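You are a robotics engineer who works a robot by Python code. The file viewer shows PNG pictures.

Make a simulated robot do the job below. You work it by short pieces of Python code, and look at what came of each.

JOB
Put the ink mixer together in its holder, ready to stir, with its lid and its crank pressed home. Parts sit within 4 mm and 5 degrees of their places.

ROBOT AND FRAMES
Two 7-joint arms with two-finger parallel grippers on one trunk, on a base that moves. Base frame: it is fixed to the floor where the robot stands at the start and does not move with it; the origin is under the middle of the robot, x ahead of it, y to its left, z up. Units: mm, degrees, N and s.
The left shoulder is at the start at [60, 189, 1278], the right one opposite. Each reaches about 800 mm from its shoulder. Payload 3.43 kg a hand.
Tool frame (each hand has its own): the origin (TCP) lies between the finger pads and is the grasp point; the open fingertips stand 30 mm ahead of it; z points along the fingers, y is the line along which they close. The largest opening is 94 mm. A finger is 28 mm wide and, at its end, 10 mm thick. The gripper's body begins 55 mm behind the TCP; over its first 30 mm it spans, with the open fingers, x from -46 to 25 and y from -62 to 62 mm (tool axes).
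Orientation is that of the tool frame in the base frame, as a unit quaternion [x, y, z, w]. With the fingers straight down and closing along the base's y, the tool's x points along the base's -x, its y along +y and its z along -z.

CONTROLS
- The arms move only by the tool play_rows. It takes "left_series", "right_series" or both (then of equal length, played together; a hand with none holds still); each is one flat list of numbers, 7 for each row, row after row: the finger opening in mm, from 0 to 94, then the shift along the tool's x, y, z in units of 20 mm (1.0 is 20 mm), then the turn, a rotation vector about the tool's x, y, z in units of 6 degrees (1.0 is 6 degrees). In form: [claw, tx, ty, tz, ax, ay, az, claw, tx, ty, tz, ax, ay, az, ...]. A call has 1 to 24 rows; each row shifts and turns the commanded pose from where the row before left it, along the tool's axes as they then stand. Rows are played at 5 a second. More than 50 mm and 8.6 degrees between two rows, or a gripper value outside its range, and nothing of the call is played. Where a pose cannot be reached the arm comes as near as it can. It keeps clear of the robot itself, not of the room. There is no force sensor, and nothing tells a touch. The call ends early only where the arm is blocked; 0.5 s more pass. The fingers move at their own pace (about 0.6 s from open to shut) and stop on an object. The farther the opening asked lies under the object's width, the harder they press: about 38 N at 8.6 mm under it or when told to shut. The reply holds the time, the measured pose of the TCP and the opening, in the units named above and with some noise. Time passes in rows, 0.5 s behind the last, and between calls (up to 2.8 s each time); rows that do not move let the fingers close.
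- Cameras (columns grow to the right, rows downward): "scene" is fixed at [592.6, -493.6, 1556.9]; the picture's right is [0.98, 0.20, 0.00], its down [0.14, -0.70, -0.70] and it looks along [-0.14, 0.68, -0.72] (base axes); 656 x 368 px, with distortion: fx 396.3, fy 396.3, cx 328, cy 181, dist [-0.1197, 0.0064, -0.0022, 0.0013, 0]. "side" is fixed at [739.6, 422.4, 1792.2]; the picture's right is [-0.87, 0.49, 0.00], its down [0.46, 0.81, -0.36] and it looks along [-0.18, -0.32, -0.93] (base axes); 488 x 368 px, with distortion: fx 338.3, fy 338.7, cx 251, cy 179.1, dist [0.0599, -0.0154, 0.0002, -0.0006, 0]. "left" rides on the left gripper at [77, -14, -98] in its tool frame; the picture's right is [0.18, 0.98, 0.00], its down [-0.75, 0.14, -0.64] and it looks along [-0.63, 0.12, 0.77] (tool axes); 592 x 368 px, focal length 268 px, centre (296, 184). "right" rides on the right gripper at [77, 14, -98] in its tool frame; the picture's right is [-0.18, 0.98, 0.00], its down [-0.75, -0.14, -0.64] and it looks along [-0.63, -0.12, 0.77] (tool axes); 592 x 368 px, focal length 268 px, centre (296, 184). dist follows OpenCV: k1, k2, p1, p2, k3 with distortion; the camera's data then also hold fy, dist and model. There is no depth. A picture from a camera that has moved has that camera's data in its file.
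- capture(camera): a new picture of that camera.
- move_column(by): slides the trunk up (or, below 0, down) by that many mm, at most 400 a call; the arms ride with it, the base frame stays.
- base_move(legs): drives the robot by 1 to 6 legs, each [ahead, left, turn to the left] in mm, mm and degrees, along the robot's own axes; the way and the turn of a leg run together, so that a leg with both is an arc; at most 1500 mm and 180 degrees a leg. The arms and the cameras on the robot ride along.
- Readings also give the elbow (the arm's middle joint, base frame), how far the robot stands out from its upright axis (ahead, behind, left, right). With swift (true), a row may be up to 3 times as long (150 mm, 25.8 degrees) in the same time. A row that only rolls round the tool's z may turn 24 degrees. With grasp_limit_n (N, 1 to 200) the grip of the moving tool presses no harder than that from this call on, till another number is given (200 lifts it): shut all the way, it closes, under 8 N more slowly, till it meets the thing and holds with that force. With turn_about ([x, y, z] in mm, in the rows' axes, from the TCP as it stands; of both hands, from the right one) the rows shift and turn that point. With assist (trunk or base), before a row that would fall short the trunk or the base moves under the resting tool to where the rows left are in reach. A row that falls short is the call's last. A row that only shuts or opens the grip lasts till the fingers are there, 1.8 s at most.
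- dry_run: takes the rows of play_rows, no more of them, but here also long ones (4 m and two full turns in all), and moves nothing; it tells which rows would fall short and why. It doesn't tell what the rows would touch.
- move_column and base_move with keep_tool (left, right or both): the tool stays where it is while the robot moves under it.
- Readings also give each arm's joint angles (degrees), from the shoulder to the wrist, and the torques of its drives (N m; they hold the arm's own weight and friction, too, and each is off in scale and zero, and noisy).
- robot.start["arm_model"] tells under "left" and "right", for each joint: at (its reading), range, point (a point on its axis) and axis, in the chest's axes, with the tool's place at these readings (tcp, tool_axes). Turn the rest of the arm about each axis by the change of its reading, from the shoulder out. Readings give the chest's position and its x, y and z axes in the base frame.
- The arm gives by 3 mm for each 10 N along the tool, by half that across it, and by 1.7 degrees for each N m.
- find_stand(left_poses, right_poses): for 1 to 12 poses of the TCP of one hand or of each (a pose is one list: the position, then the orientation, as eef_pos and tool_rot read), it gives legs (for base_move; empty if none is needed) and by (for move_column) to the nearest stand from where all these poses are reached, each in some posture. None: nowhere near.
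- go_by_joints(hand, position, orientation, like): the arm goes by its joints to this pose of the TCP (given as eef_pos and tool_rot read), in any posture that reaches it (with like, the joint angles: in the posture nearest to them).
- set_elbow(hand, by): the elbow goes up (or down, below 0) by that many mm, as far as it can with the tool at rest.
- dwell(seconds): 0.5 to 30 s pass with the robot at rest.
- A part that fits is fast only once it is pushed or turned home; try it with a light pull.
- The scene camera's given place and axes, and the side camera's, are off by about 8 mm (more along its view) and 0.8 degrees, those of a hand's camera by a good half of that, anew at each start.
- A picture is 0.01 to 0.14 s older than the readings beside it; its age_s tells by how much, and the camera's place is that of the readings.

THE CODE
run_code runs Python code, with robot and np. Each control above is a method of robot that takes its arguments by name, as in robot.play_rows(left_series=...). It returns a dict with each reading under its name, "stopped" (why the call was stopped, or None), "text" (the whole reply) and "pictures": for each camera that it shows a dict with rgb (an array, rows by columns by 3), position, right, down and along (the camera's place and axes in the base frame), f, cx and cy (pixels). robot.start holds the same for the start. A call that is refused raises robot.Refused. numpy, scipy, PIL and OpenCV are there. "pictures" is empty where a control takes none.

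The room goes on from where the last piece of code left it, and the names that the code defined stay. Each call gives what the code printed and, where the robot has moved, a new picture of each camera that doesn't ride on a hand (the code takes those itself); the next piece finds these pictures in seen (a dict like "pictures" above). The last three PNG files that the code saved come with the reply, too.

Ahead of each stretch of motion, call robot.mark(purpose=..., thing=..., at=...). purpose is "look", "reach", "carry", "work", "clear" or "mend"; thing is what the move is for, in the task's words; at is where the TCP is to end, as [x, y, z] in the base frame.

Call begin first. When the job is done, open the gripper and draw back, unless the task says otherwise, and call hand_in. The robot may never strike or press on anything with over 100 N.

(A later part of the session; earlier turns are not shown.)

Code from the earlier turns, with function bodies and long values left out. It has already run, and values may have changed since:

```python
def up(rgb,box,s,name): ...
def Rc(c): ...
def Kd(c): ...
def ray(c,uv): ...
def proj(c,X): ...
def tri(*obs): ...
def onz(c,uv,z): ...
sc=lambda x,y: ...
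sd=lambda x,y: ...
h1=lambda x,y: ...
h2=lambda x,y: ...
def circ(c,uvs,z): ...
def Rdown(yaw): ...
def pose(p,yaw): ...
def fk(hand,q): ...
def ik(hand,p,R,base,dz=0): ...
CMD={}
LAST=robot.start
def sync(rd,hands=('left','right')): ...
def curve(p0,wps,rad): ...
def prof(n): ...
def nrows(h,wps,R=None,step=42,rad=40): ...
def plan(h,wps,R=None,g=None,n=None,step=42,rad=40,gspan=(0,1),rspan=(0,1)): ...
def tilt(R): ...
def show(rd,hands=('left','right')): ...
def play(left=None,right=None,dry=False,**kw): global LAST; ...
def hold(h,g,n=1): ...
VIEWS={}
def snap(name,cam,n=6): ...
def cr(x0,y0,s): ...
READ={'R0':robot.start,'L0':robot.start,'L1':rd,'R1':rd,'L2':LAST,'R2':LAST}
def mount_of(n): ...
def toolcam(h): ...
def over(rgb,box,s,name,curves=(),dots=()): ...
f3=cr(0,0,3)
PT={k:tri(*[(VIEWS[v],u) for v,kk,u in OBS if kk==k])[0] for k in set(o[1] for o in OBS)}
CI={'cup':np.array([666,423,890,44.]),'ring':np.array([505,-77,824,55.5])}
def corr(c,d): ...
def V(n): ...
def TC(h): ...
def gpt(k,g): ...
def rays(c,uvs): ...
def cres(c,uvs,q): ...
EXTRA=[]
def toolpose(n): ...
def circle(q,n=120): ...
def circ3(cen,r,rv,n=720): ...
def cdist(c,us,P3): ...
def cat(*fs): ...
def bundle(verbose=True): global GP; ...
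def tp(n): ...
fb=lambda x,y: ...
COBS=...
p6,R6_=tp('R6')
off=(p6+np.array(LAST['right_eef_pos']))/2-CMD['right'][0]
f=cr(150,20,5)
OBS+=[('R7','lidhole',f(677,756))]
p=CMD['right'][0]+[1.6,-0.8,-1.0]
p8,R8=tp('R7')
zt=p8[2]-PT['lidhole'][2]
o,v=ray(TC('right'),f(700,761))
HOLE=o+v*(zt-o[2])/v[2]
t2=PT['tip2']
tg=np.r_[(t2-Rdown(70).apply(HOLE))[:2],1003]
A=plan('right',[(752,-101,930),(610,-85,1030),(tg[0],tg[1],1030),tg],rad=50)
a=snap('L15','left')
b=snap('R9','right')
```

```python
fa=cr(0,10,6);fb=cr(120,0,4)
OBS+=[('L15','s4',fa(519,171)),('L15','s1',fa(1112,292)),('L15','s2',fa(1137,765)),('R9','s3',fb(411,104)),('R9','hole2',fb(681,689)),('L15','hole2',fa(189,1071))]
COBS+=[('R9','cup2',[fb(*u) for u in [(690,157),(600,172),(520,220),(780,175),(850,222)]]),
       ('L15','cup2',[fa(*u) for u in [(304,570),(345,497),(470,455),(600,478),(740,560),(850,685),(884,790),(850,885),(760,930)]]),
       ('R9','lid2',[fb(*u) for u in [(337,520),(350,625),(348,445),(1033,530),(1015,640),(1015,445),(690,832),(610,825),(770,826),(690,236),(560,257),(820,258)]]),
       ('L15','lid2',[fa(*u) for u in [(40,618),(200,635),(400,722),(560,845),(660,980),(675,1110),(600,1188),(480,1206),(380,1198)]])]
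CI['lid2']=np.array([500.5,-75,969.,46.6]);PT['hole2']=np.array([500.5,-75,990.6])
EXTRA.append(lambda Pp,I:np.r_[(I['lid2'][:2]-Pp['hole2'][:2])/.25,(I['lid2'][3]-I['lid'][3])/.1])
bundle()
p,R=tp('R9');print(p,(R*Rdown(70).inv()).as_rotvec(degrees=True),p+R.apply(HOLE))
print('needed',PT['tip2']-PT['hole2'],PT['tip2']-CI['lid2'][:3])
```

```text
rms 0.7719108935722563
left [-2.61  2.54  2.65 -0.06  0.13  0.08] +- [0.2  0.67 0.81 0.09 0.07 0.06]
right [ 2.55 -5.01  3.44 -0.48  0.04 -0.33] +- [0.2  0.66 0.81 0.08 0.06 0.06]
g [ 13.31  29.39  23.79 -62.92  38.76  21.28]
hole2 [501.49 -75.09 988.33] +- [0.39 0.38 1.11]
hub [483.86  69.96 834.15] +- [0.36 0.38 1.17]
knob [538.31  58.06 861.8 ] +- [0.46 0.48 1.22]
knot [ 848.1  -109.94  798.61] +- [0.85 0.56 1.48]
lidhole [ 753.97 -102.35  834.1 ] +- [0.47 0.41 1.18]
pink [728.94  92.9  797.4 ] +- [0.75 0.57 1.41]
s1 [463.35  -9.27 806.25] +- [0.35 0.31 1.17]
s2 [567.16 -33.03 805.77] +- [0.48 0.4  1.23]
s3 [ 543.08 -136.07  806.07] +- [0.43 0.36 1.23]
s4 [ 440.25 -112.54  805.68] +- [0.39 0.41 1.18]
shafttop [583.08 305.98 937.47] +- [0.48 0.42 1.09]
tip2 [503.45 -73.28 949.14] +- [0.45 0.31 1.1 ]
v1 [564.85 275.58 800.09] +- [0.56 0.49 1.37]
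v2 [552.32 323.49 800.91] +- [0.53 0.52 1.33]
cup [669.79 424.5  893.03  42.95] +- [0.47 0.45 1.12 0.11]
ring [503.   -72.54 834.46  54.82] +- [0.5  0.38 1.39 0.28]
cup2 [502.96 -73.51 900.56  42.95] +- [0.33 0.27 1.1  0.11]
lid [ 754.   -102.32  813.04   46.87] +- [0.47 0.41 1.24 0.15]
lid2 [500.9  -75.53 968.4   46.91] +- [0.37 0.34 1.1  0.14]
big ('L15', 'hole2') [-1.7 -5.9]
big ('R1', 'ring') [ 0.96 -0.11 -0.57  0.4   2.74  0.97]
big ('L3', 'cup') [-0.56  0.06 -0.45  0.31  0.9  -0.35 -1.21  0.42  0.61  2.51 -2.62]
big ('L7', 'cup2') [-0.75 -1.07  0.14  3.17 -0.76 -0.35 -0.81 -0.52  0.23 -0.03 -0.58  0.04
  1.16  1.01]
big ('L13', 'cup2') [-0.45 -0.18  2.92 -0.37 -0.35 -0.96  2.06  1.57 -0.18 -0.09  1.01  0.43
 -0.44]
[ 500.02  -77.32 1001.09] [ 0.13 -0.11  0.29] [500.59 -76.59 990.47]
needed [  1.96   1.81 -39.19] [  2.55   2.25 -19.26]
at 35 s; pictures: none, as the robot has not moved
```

```python
OBS[:]=[o for o in OBS if not(o[0]=='L15' and o[1]=='hole2')]
EXTRA.append(lambda Pp,I:[((Pp['hole2'][2]-I['lid2'][2])-(Pp['lidhole'][2]-I['lid'][2]))/.3])
bundle(False)
p,R=tp('R9');print(p,p+R.apply(HOLE),PT['hole2'],CI['lid2'],PT['tip2'],CI['cup2'])
d=PT['tip2'][:2]-CI['lid2'][:2];print('needed',d)
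tg=np.r_[CMD['right'][0][:2]+d,990]
play(right=plan('right',[tg],n=3))
a=snap('L16','left');b=snap('R10','right');READ['L16']=READ['R10']=LAST;print(tp('R10')[0])
over(a['rgb'],(0,10,240,240),6,'a.png',dots=proj(V('L16'),[PT[k] for k in('s1','s2','s3','s4','tip2')]))
over(b['rgb'],(120,0,520,250),4,'b.png',dots=proj(V('R10'),[PT[k] for k in('s1','s2','s3','s4','hub','knob')]));
```

```text
[ 499.77  -77.35 1001.1 ] [500.34 -76.62 990.48] [500.68 -75.76 989.42] [500.64 -75.68 968.58  46.88] [503.54 -73.31 949.09] [503.01 -73.55 900.48  42.96]
needed [2.9  2.37]
t 36.4 stopped None chest [187.7, 59.9, 1276.8]
right [505.  -73.3 989.6] meas-cmd [-0.66 -1.62 -0.4 ] rot [-0.12 -0.12 70.37] g 28.5 q [-12.3, 22.9, 40.2, 114.8, 1.2, 1.9, -59.4] tq [-0.26, -12.33, -9.14, -0.91, 0.09, 0.07, 0.05]
[504.84 -73.55 989.32]
at 36 s; pictures: scene, side, a.png, b.png
```

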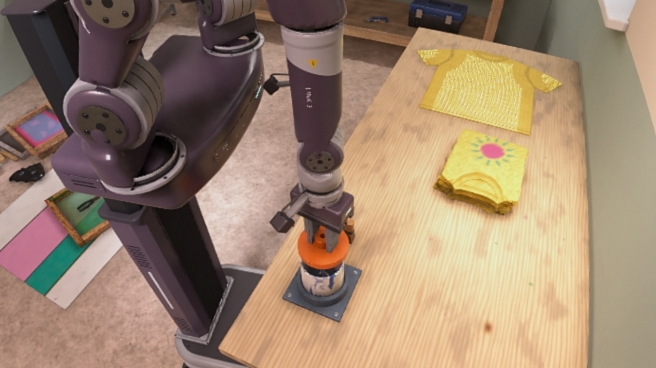

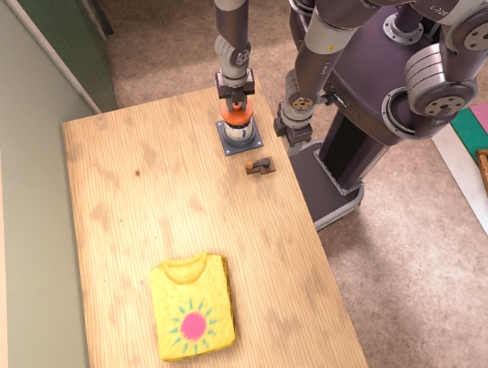

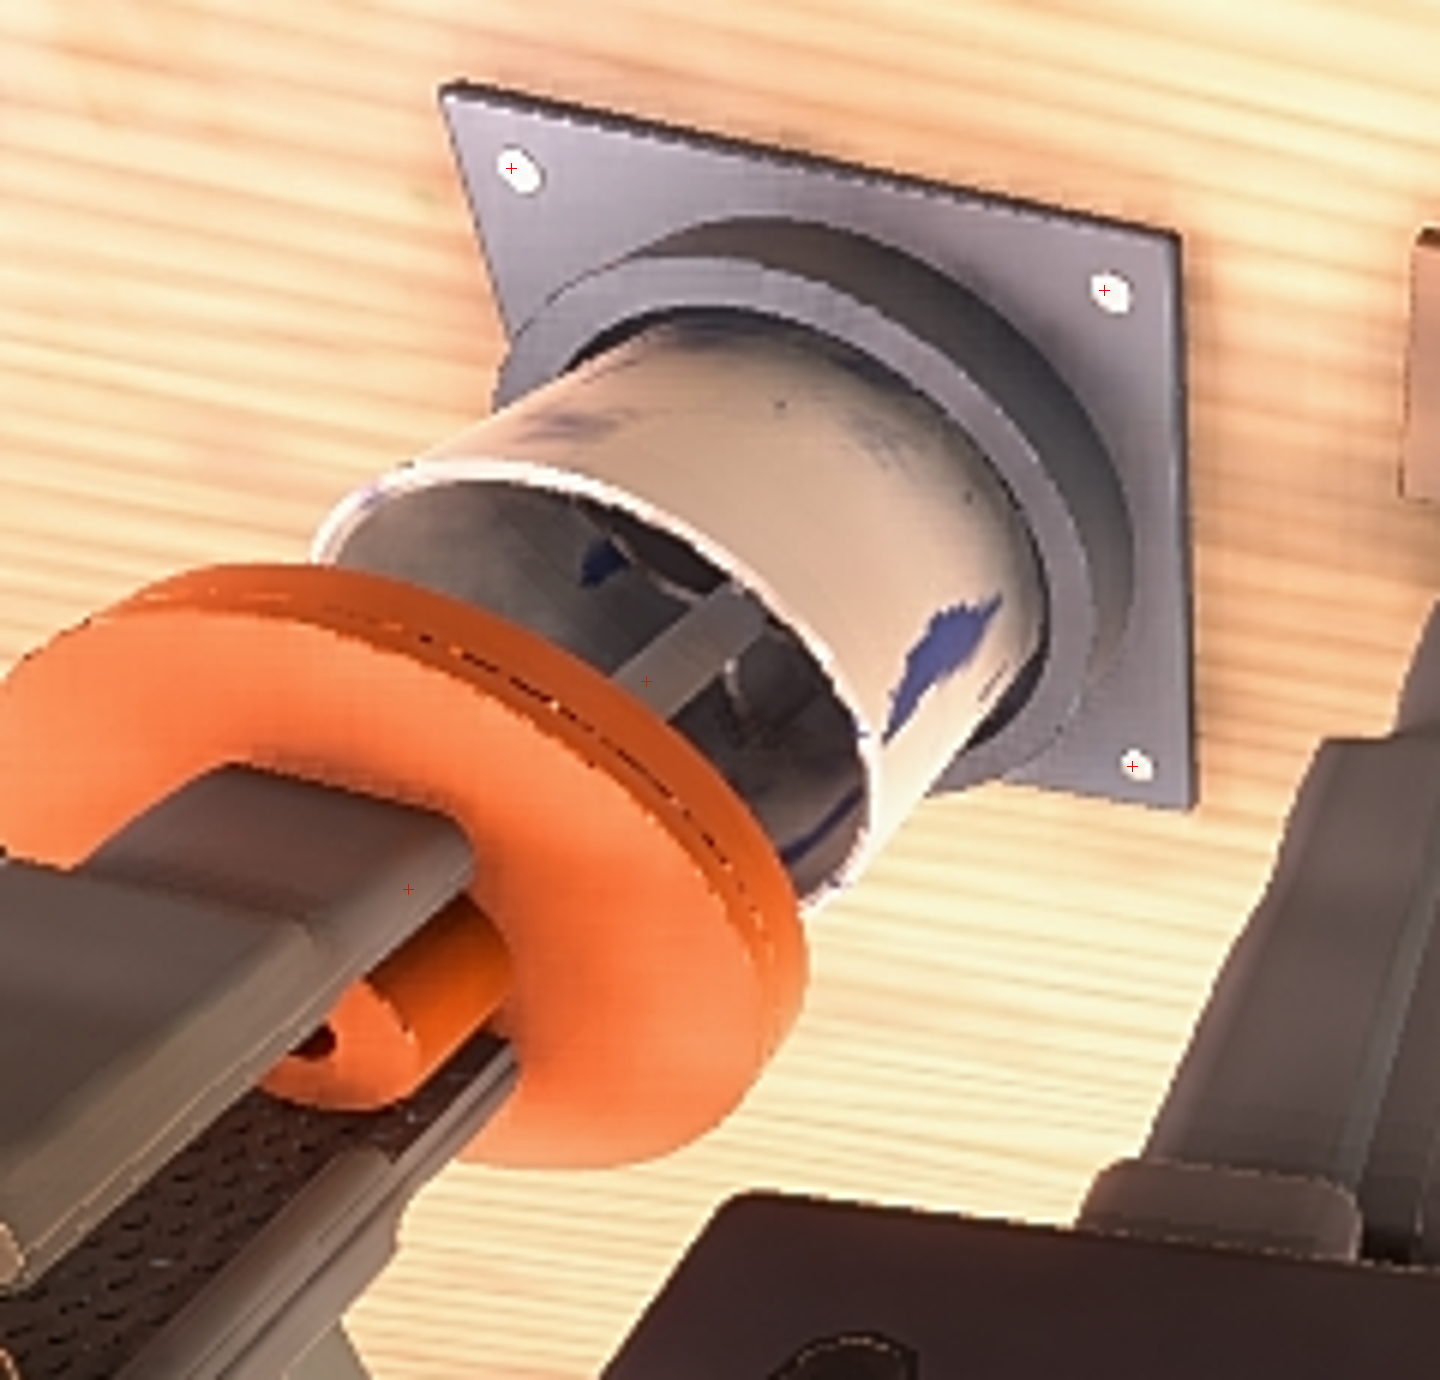

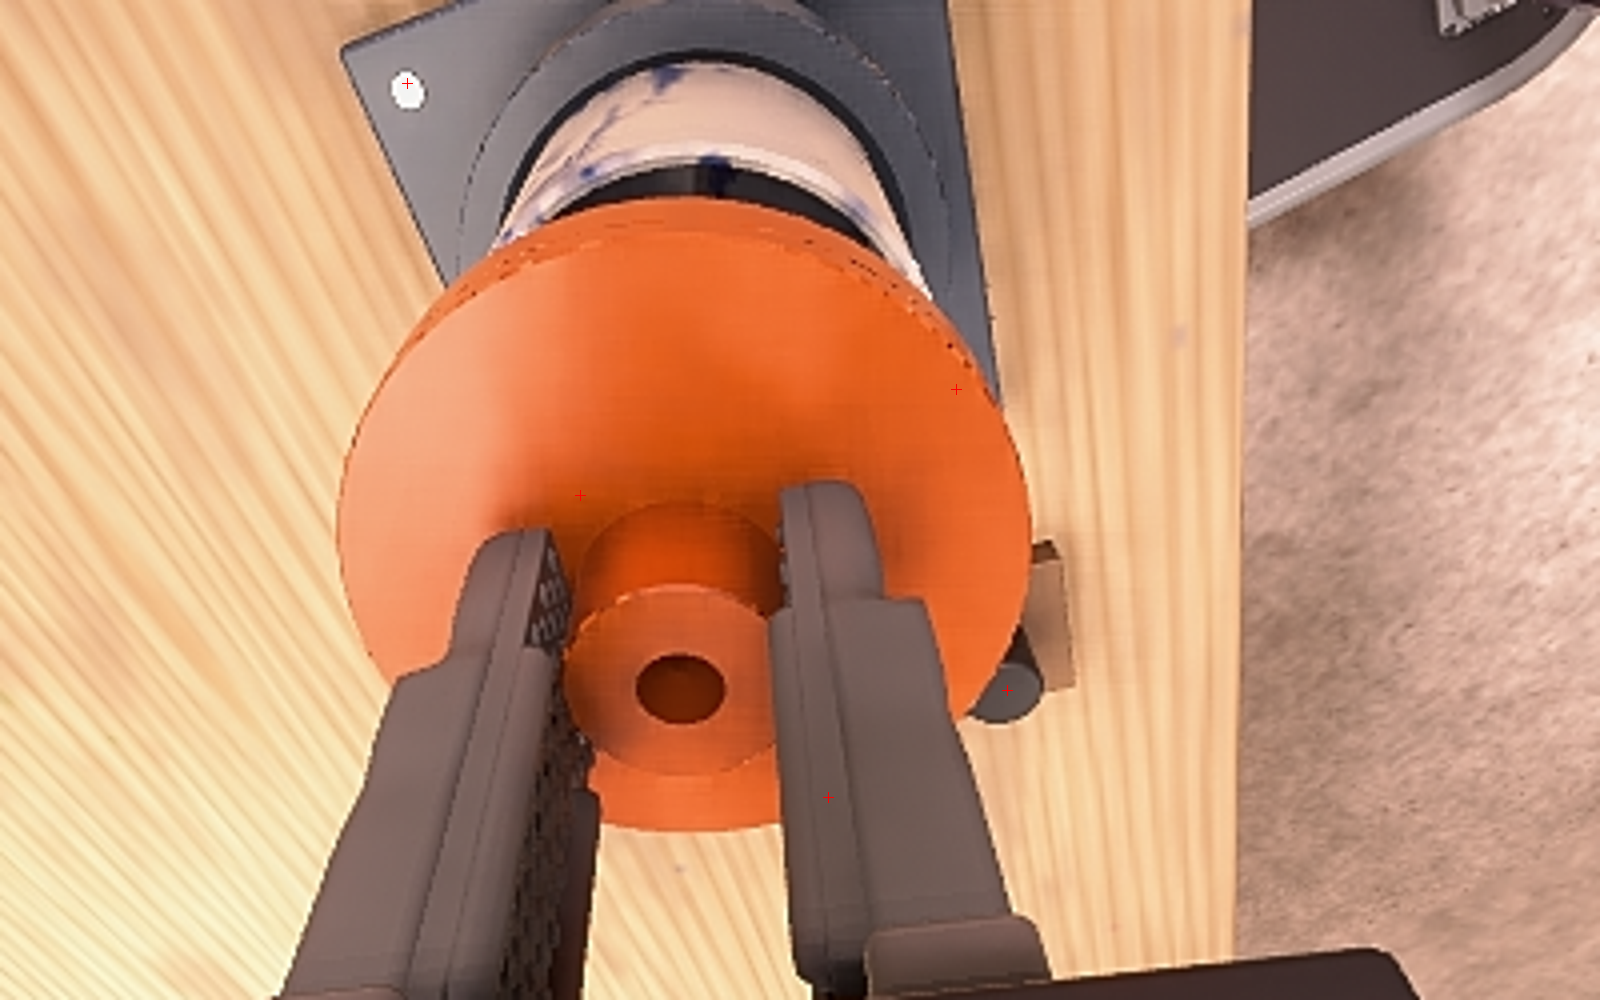

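```python
OBS+=[('L16','s4',fa(519,171)),('L16','s1',fa(1111,292)),('L16','s2',fa(1136,765)),('R10','s3',fb(408,90))]
lidR=[fb(*u) for u in [(337,520),(350,625),(348,445),(1033,530),(1015,640),(1015,445),(690,832),(610,825),(770,826),(690,236),(560,257),(820,258)]]
COBS+=[('R10','cup2',[fb(*u) for u in [(700,138),(600,158),(520,212),(800,155),(880,215),(930,290)]]),
       ('L16','cup2',[fa(*u) for u in [(345,497),(470,455),(600,478),(740,560),(850,685),(884,790),(850,885)]]),
       ('R10','lid3',lidR),
       ('L16','lid3',[fa(*u) for u in [(20,665),(170,612),(330,635),(500,708),(650,825),(745,960),(755,1070),(680,1148),(570,1170),(460,1163)]])]
CI['lid3']=np.array([505.5,-73,957.,46.9])
EXTRA.append(lambda Pp,I:[(I['lid3'][3]-I['lid'][3])/.1])
bundle(False)
p,R=tp('R10');print(p,p+R.apply(HOLE),CI['lid3'],PT['tip2'],CI['cup2'])
print('needed',PT['tip2'][:2]-CI['lid3'][:2])
over(VIEWS['L16']['rgb'],(0,10,240,240),6,'a.png',curves=[proj(V('L16'),circle(CI['cup2'])),proj(V('L16'),circle(CI['lid3']))],dots=proj(V('L16'),[PT[k] for k in('s1','s2','s3','s4','tip2')]+[CI['lid3'][:3]+[0,0,21]]));
```

```text
[504.65 -74.08 988.93] [505.24 -73.37 978.3 ] [505.48 -72.64 956.7   46.79] [503.56 -73.27 949.12] [503.04 -73.53 900.51  42.97]
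needed [-1.92 -0.63]
at 36 s; pictures: a.png
```

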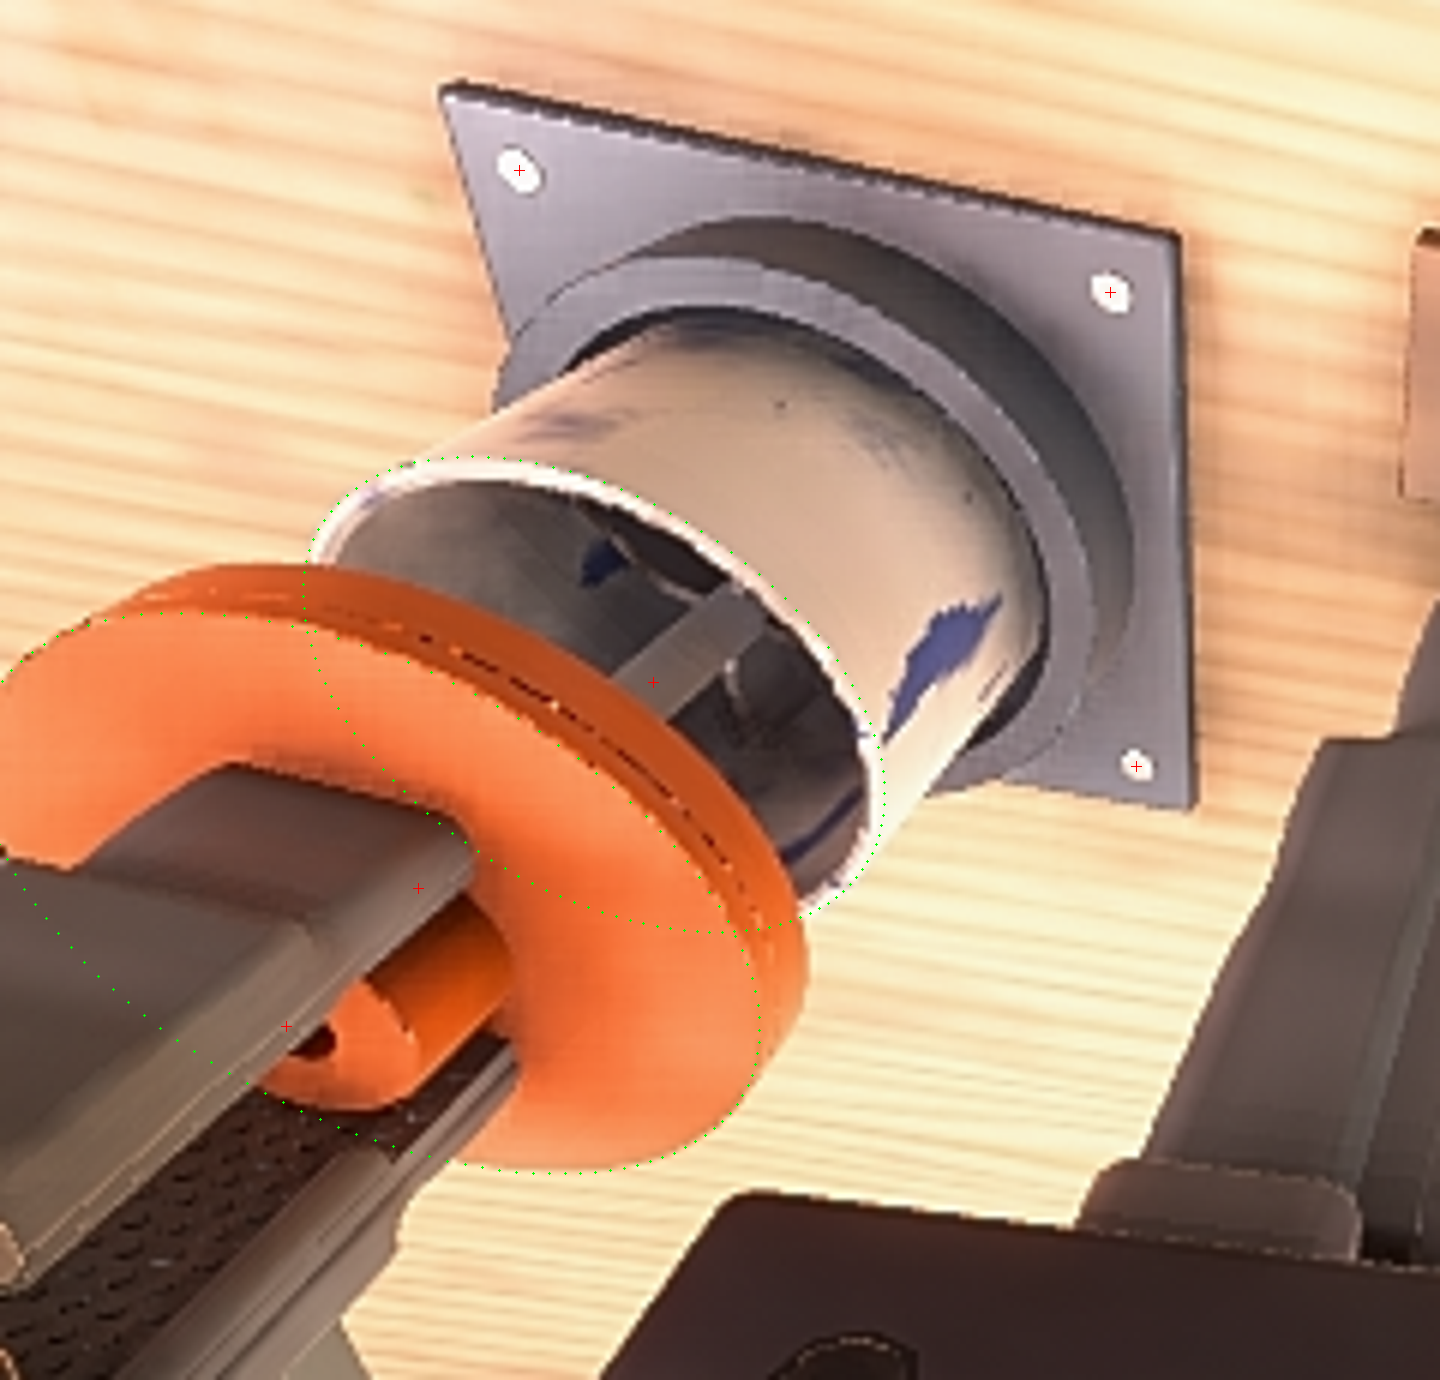

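```python
p=CMD['right'][0]+[-1.8,-0.4,-1]
A=cat('right',lambda:plan('right',[p],n=1),lambda:plan('right',[p+[0,0,-12]],n=4))
play(right=A)
a=snap('L17','left');b=snap('R11','right');READ['L17']=READ['R11']=LAST;print(tp('R11')[0])
over(a['rgb'],(0,10,240,240),6,'a.png',dots=proj(V('L17'),[PT[k] for k in('s1','s2','s3','s4','tip2')]))
over(b['rgb'],(120,0,520,250),4,'b.png',dots=proj(V('R11'),[PT[k] for k in('s1','s2','s3','s4','hub','knob')]));
```

```text
t 37.6 stopped None chest [187.7, 59.9, 1276.8]
right [503.  -74.1 976.3] meas-cmd [-0.86 -2.02 -0.7 ] rot [-0.12 -0.12 70.37] g 28.5 q [-12.2, 24.7, 41.9, 113.0, 1.9, 0.2, -60.2] tq [-0.25, -12.31, -9.0, -0.72, 0.01, 0.01, 0.09]
[503.52 -73.86 976.53]
at 38 s; pictures: scene, side, a.png, b.png
```

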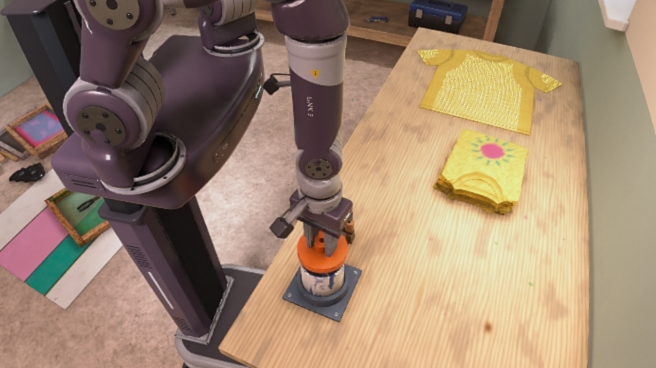

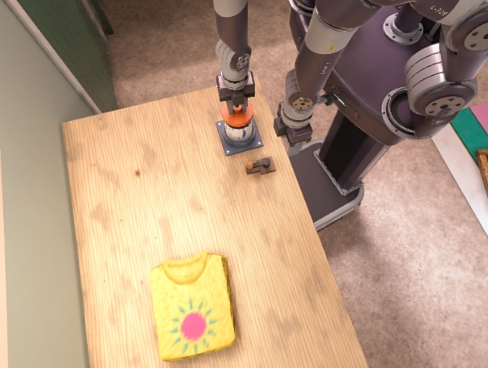

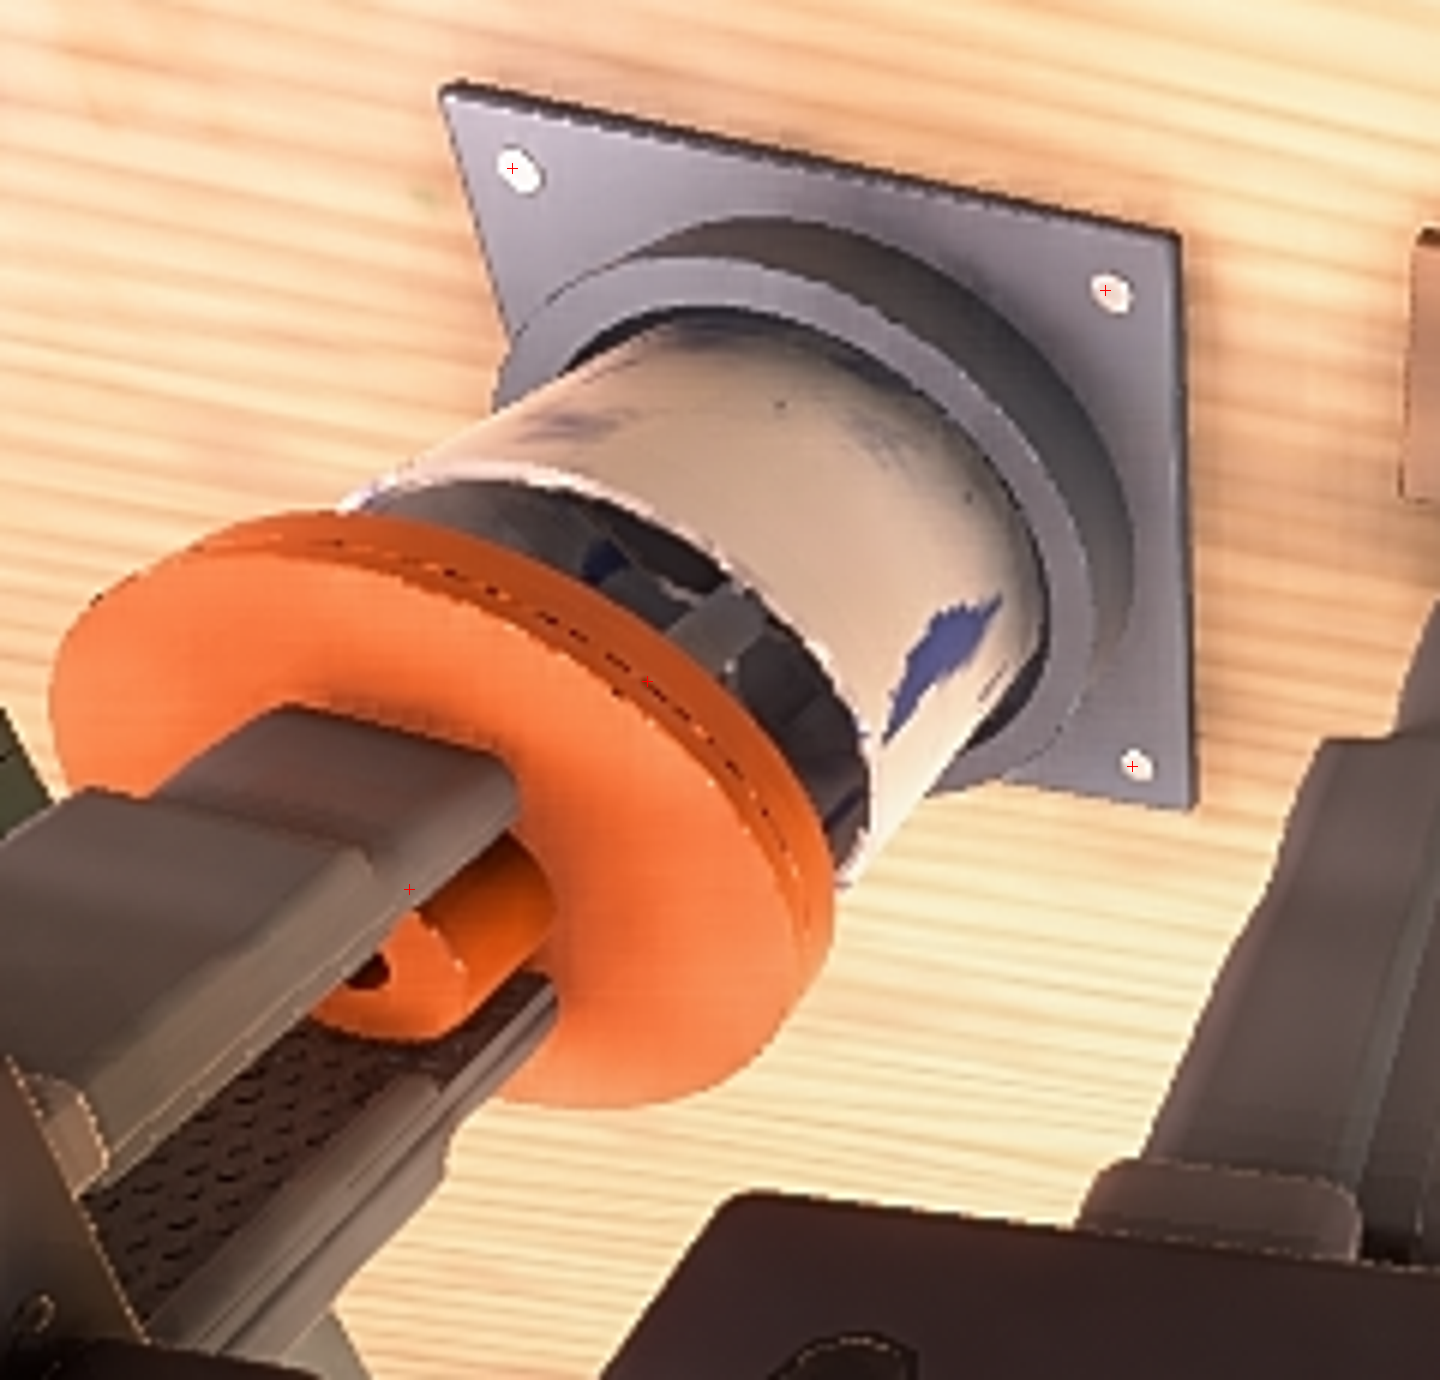

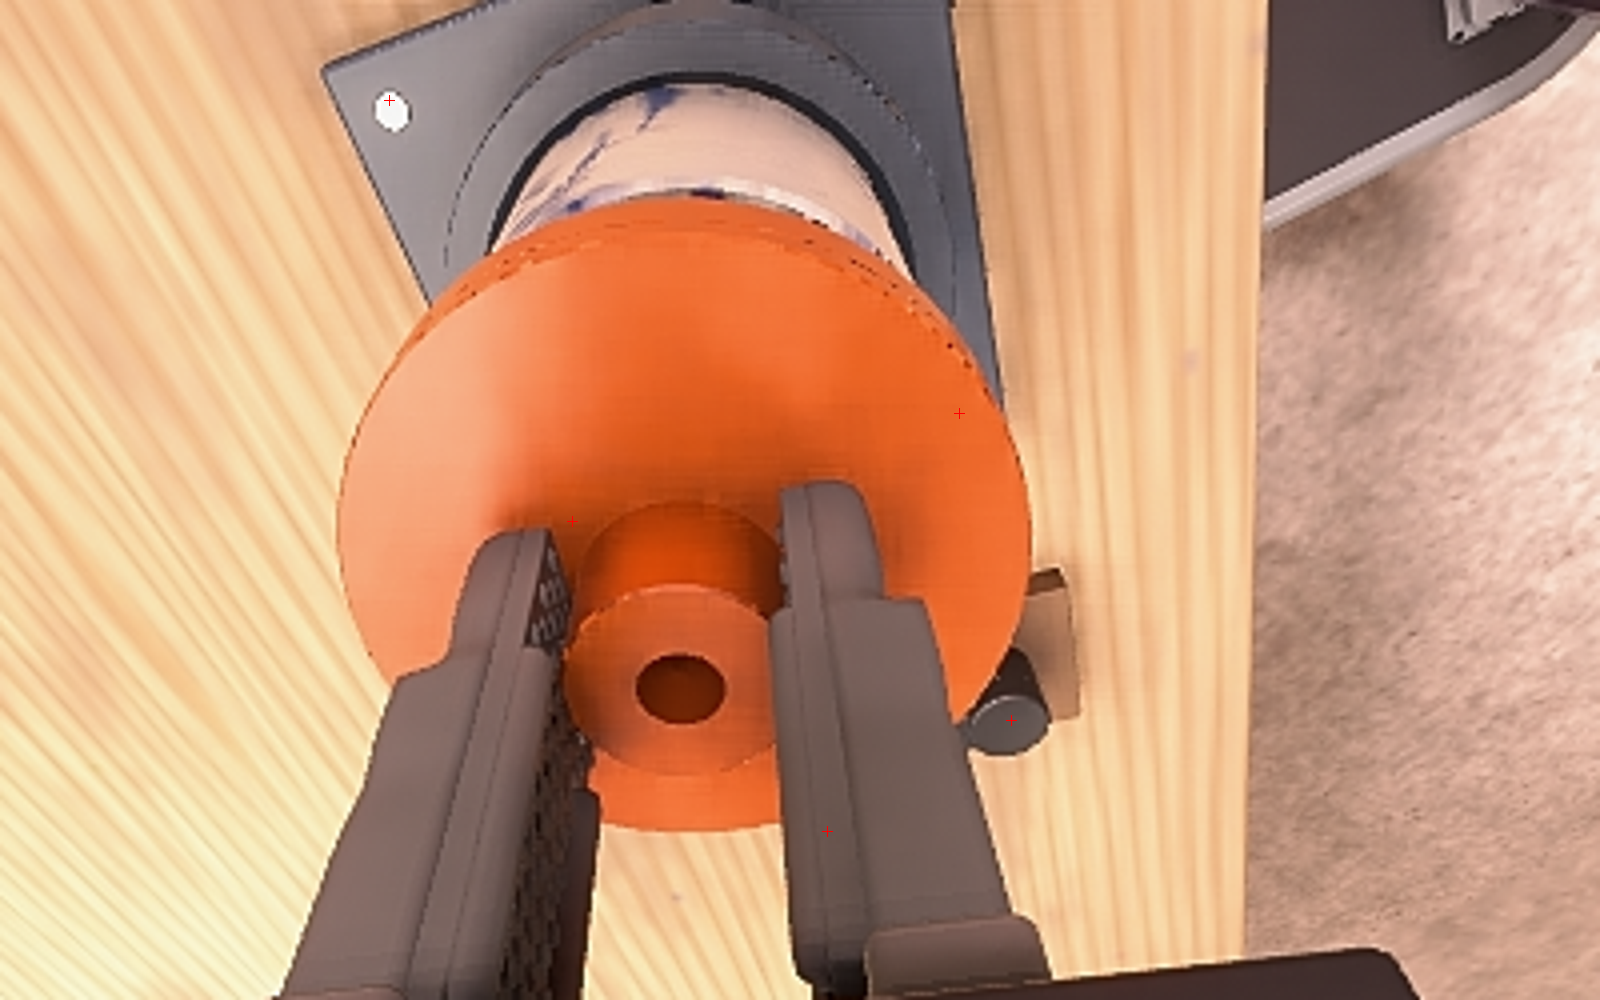

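```python
p=CMD['right'][0].copy();p[2]=950;p[0]-=.3
play(right=plan('right',[p],step=8))
a=snap('L18','left');b=snap('R12','right');READ['L18']=READ['R12']=LAST;print(tp('R12')[0])
over(a['rgb'],(0,10,240,240),6,'a.png',dots=proj(V('L18'),[PT[k] for k in('s1','s2','s3','s4','tip2')]))
over(b['rgb'],(120,0,520,250),4,'b.png',dots=proj(V('R12'),[PT[k] for k in('s1','s2','s3','s4','hub','tip2')]));
```

```text
t 39.3 stopped None chest [188.0, 60.2, 1280.6]
right [503.4 -72.6 950.1] meas-cmd [-0.16 -0.52  0.1 ] rot [-0.12 -0.12 70.37] g 28.5 q [-12.4, 33.2, 39.6, 111.8, -0.6, -4.8, -57.5] tq [0.32, -12.95, -8.6, -0.36, 0.03, 0.04, 0.04]
[501.96 -74.06 948.52]
at 39 s; pictures: scene, side, a.png, b.png
```

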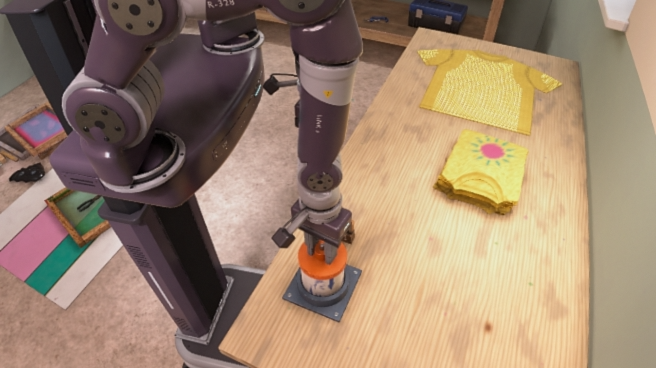

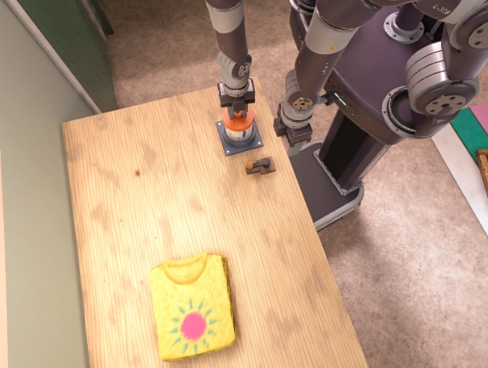

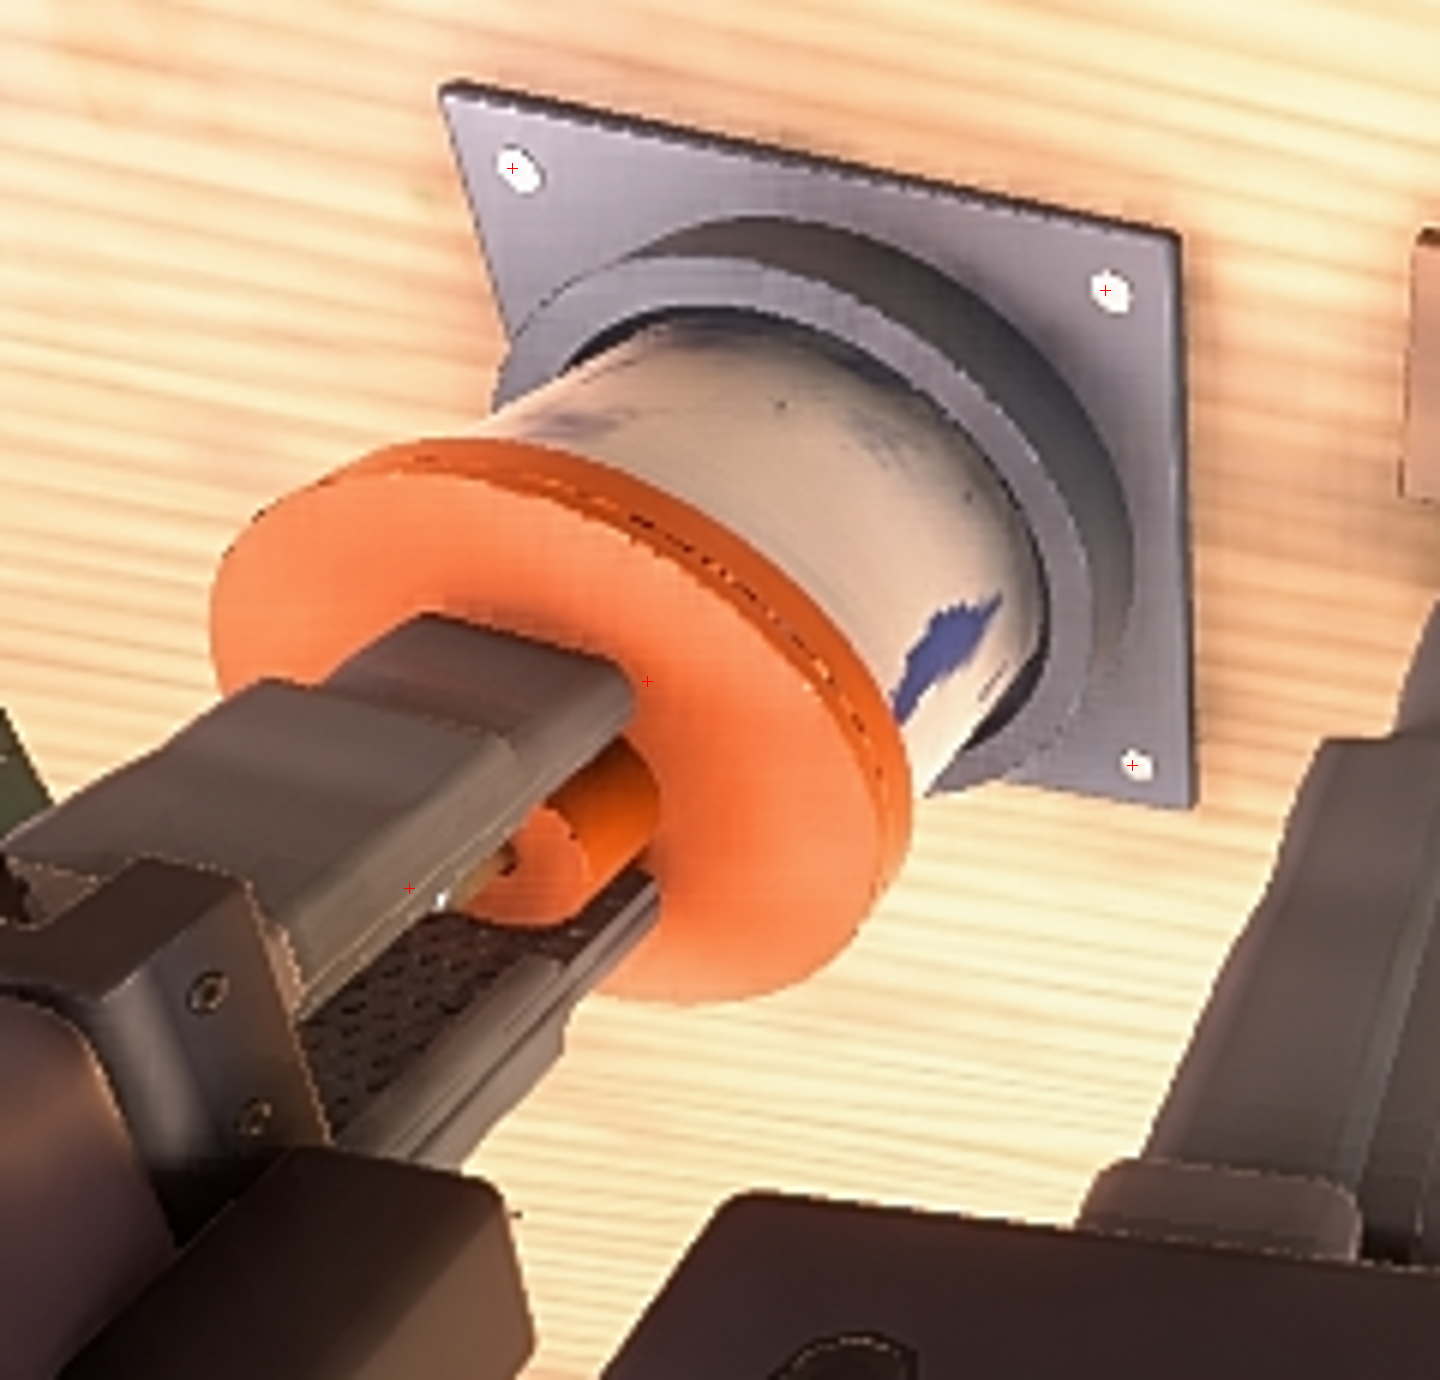

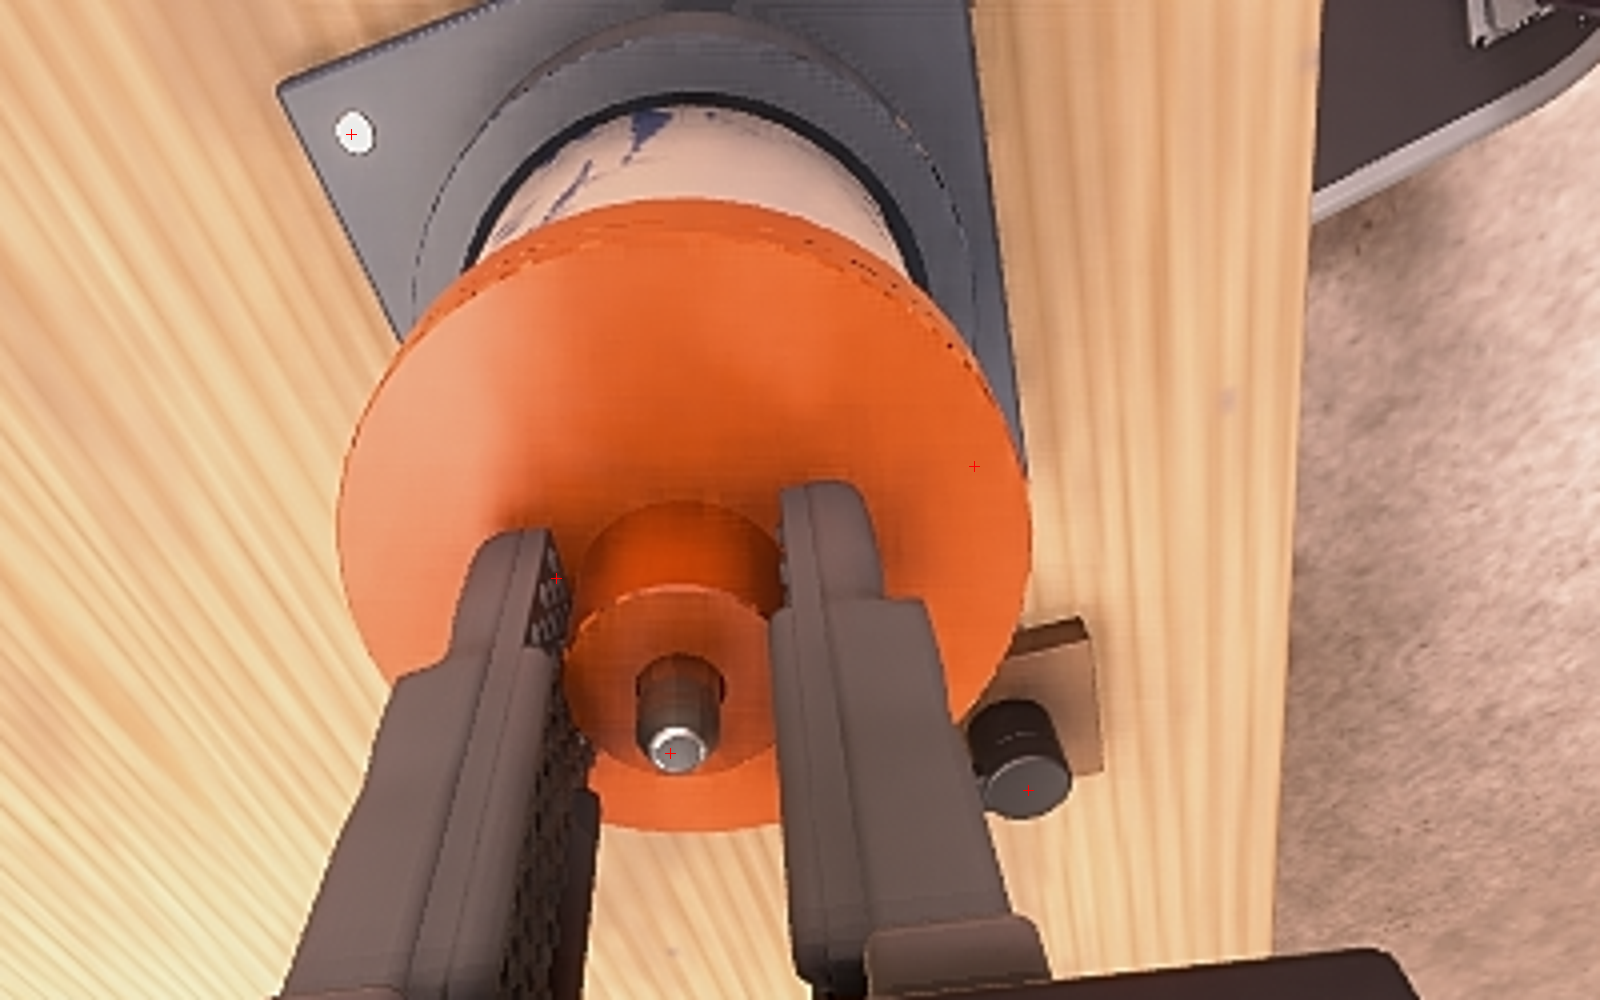

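```python
p=CMD['right'][0].copy();p[2]=933
robot.mark(purpose='work',thing='press the lid home',at=[float(p[0]),float(p[1]),935])
play(right=plan('right',[p],step=3.5))
a=snap('L19','left');b=snap('R13','right');READ['L19']=READ['R13']=LAST;print(tp('R13')[0])
over(a['rgb'],(0,10,240,240),6,'a.png',dots=proj(V('L19'),[PT[k] for k in('s1','s2','s3','s4','tip2')]))
over(b['rgb'],(120,0,520,250),4,'b.png',dots=proj(V('R13'),[PT[k] for k in('s1','s2','s3','s4','hub','tip2')]));
```

```text
t 40.9 stopped None chest [186.1, 60.5, 1281.6]
right [502.6 -74.6 939.3] meas-cmd [-0.96 -2.52  6.3 ] rot [-0.12 -0.37 70.3 ] g 28.5 q [-12.4, 35.3, 40.2, 110.1, -0.3, -5.8, -57.8] tq [0.02, -6.97, -5.41, -1.23, 0.03, -0.21, 0.06]
[503.51 -73.41 936.74]
at 41 s; pictures: scene, side, a.png, b.png
```

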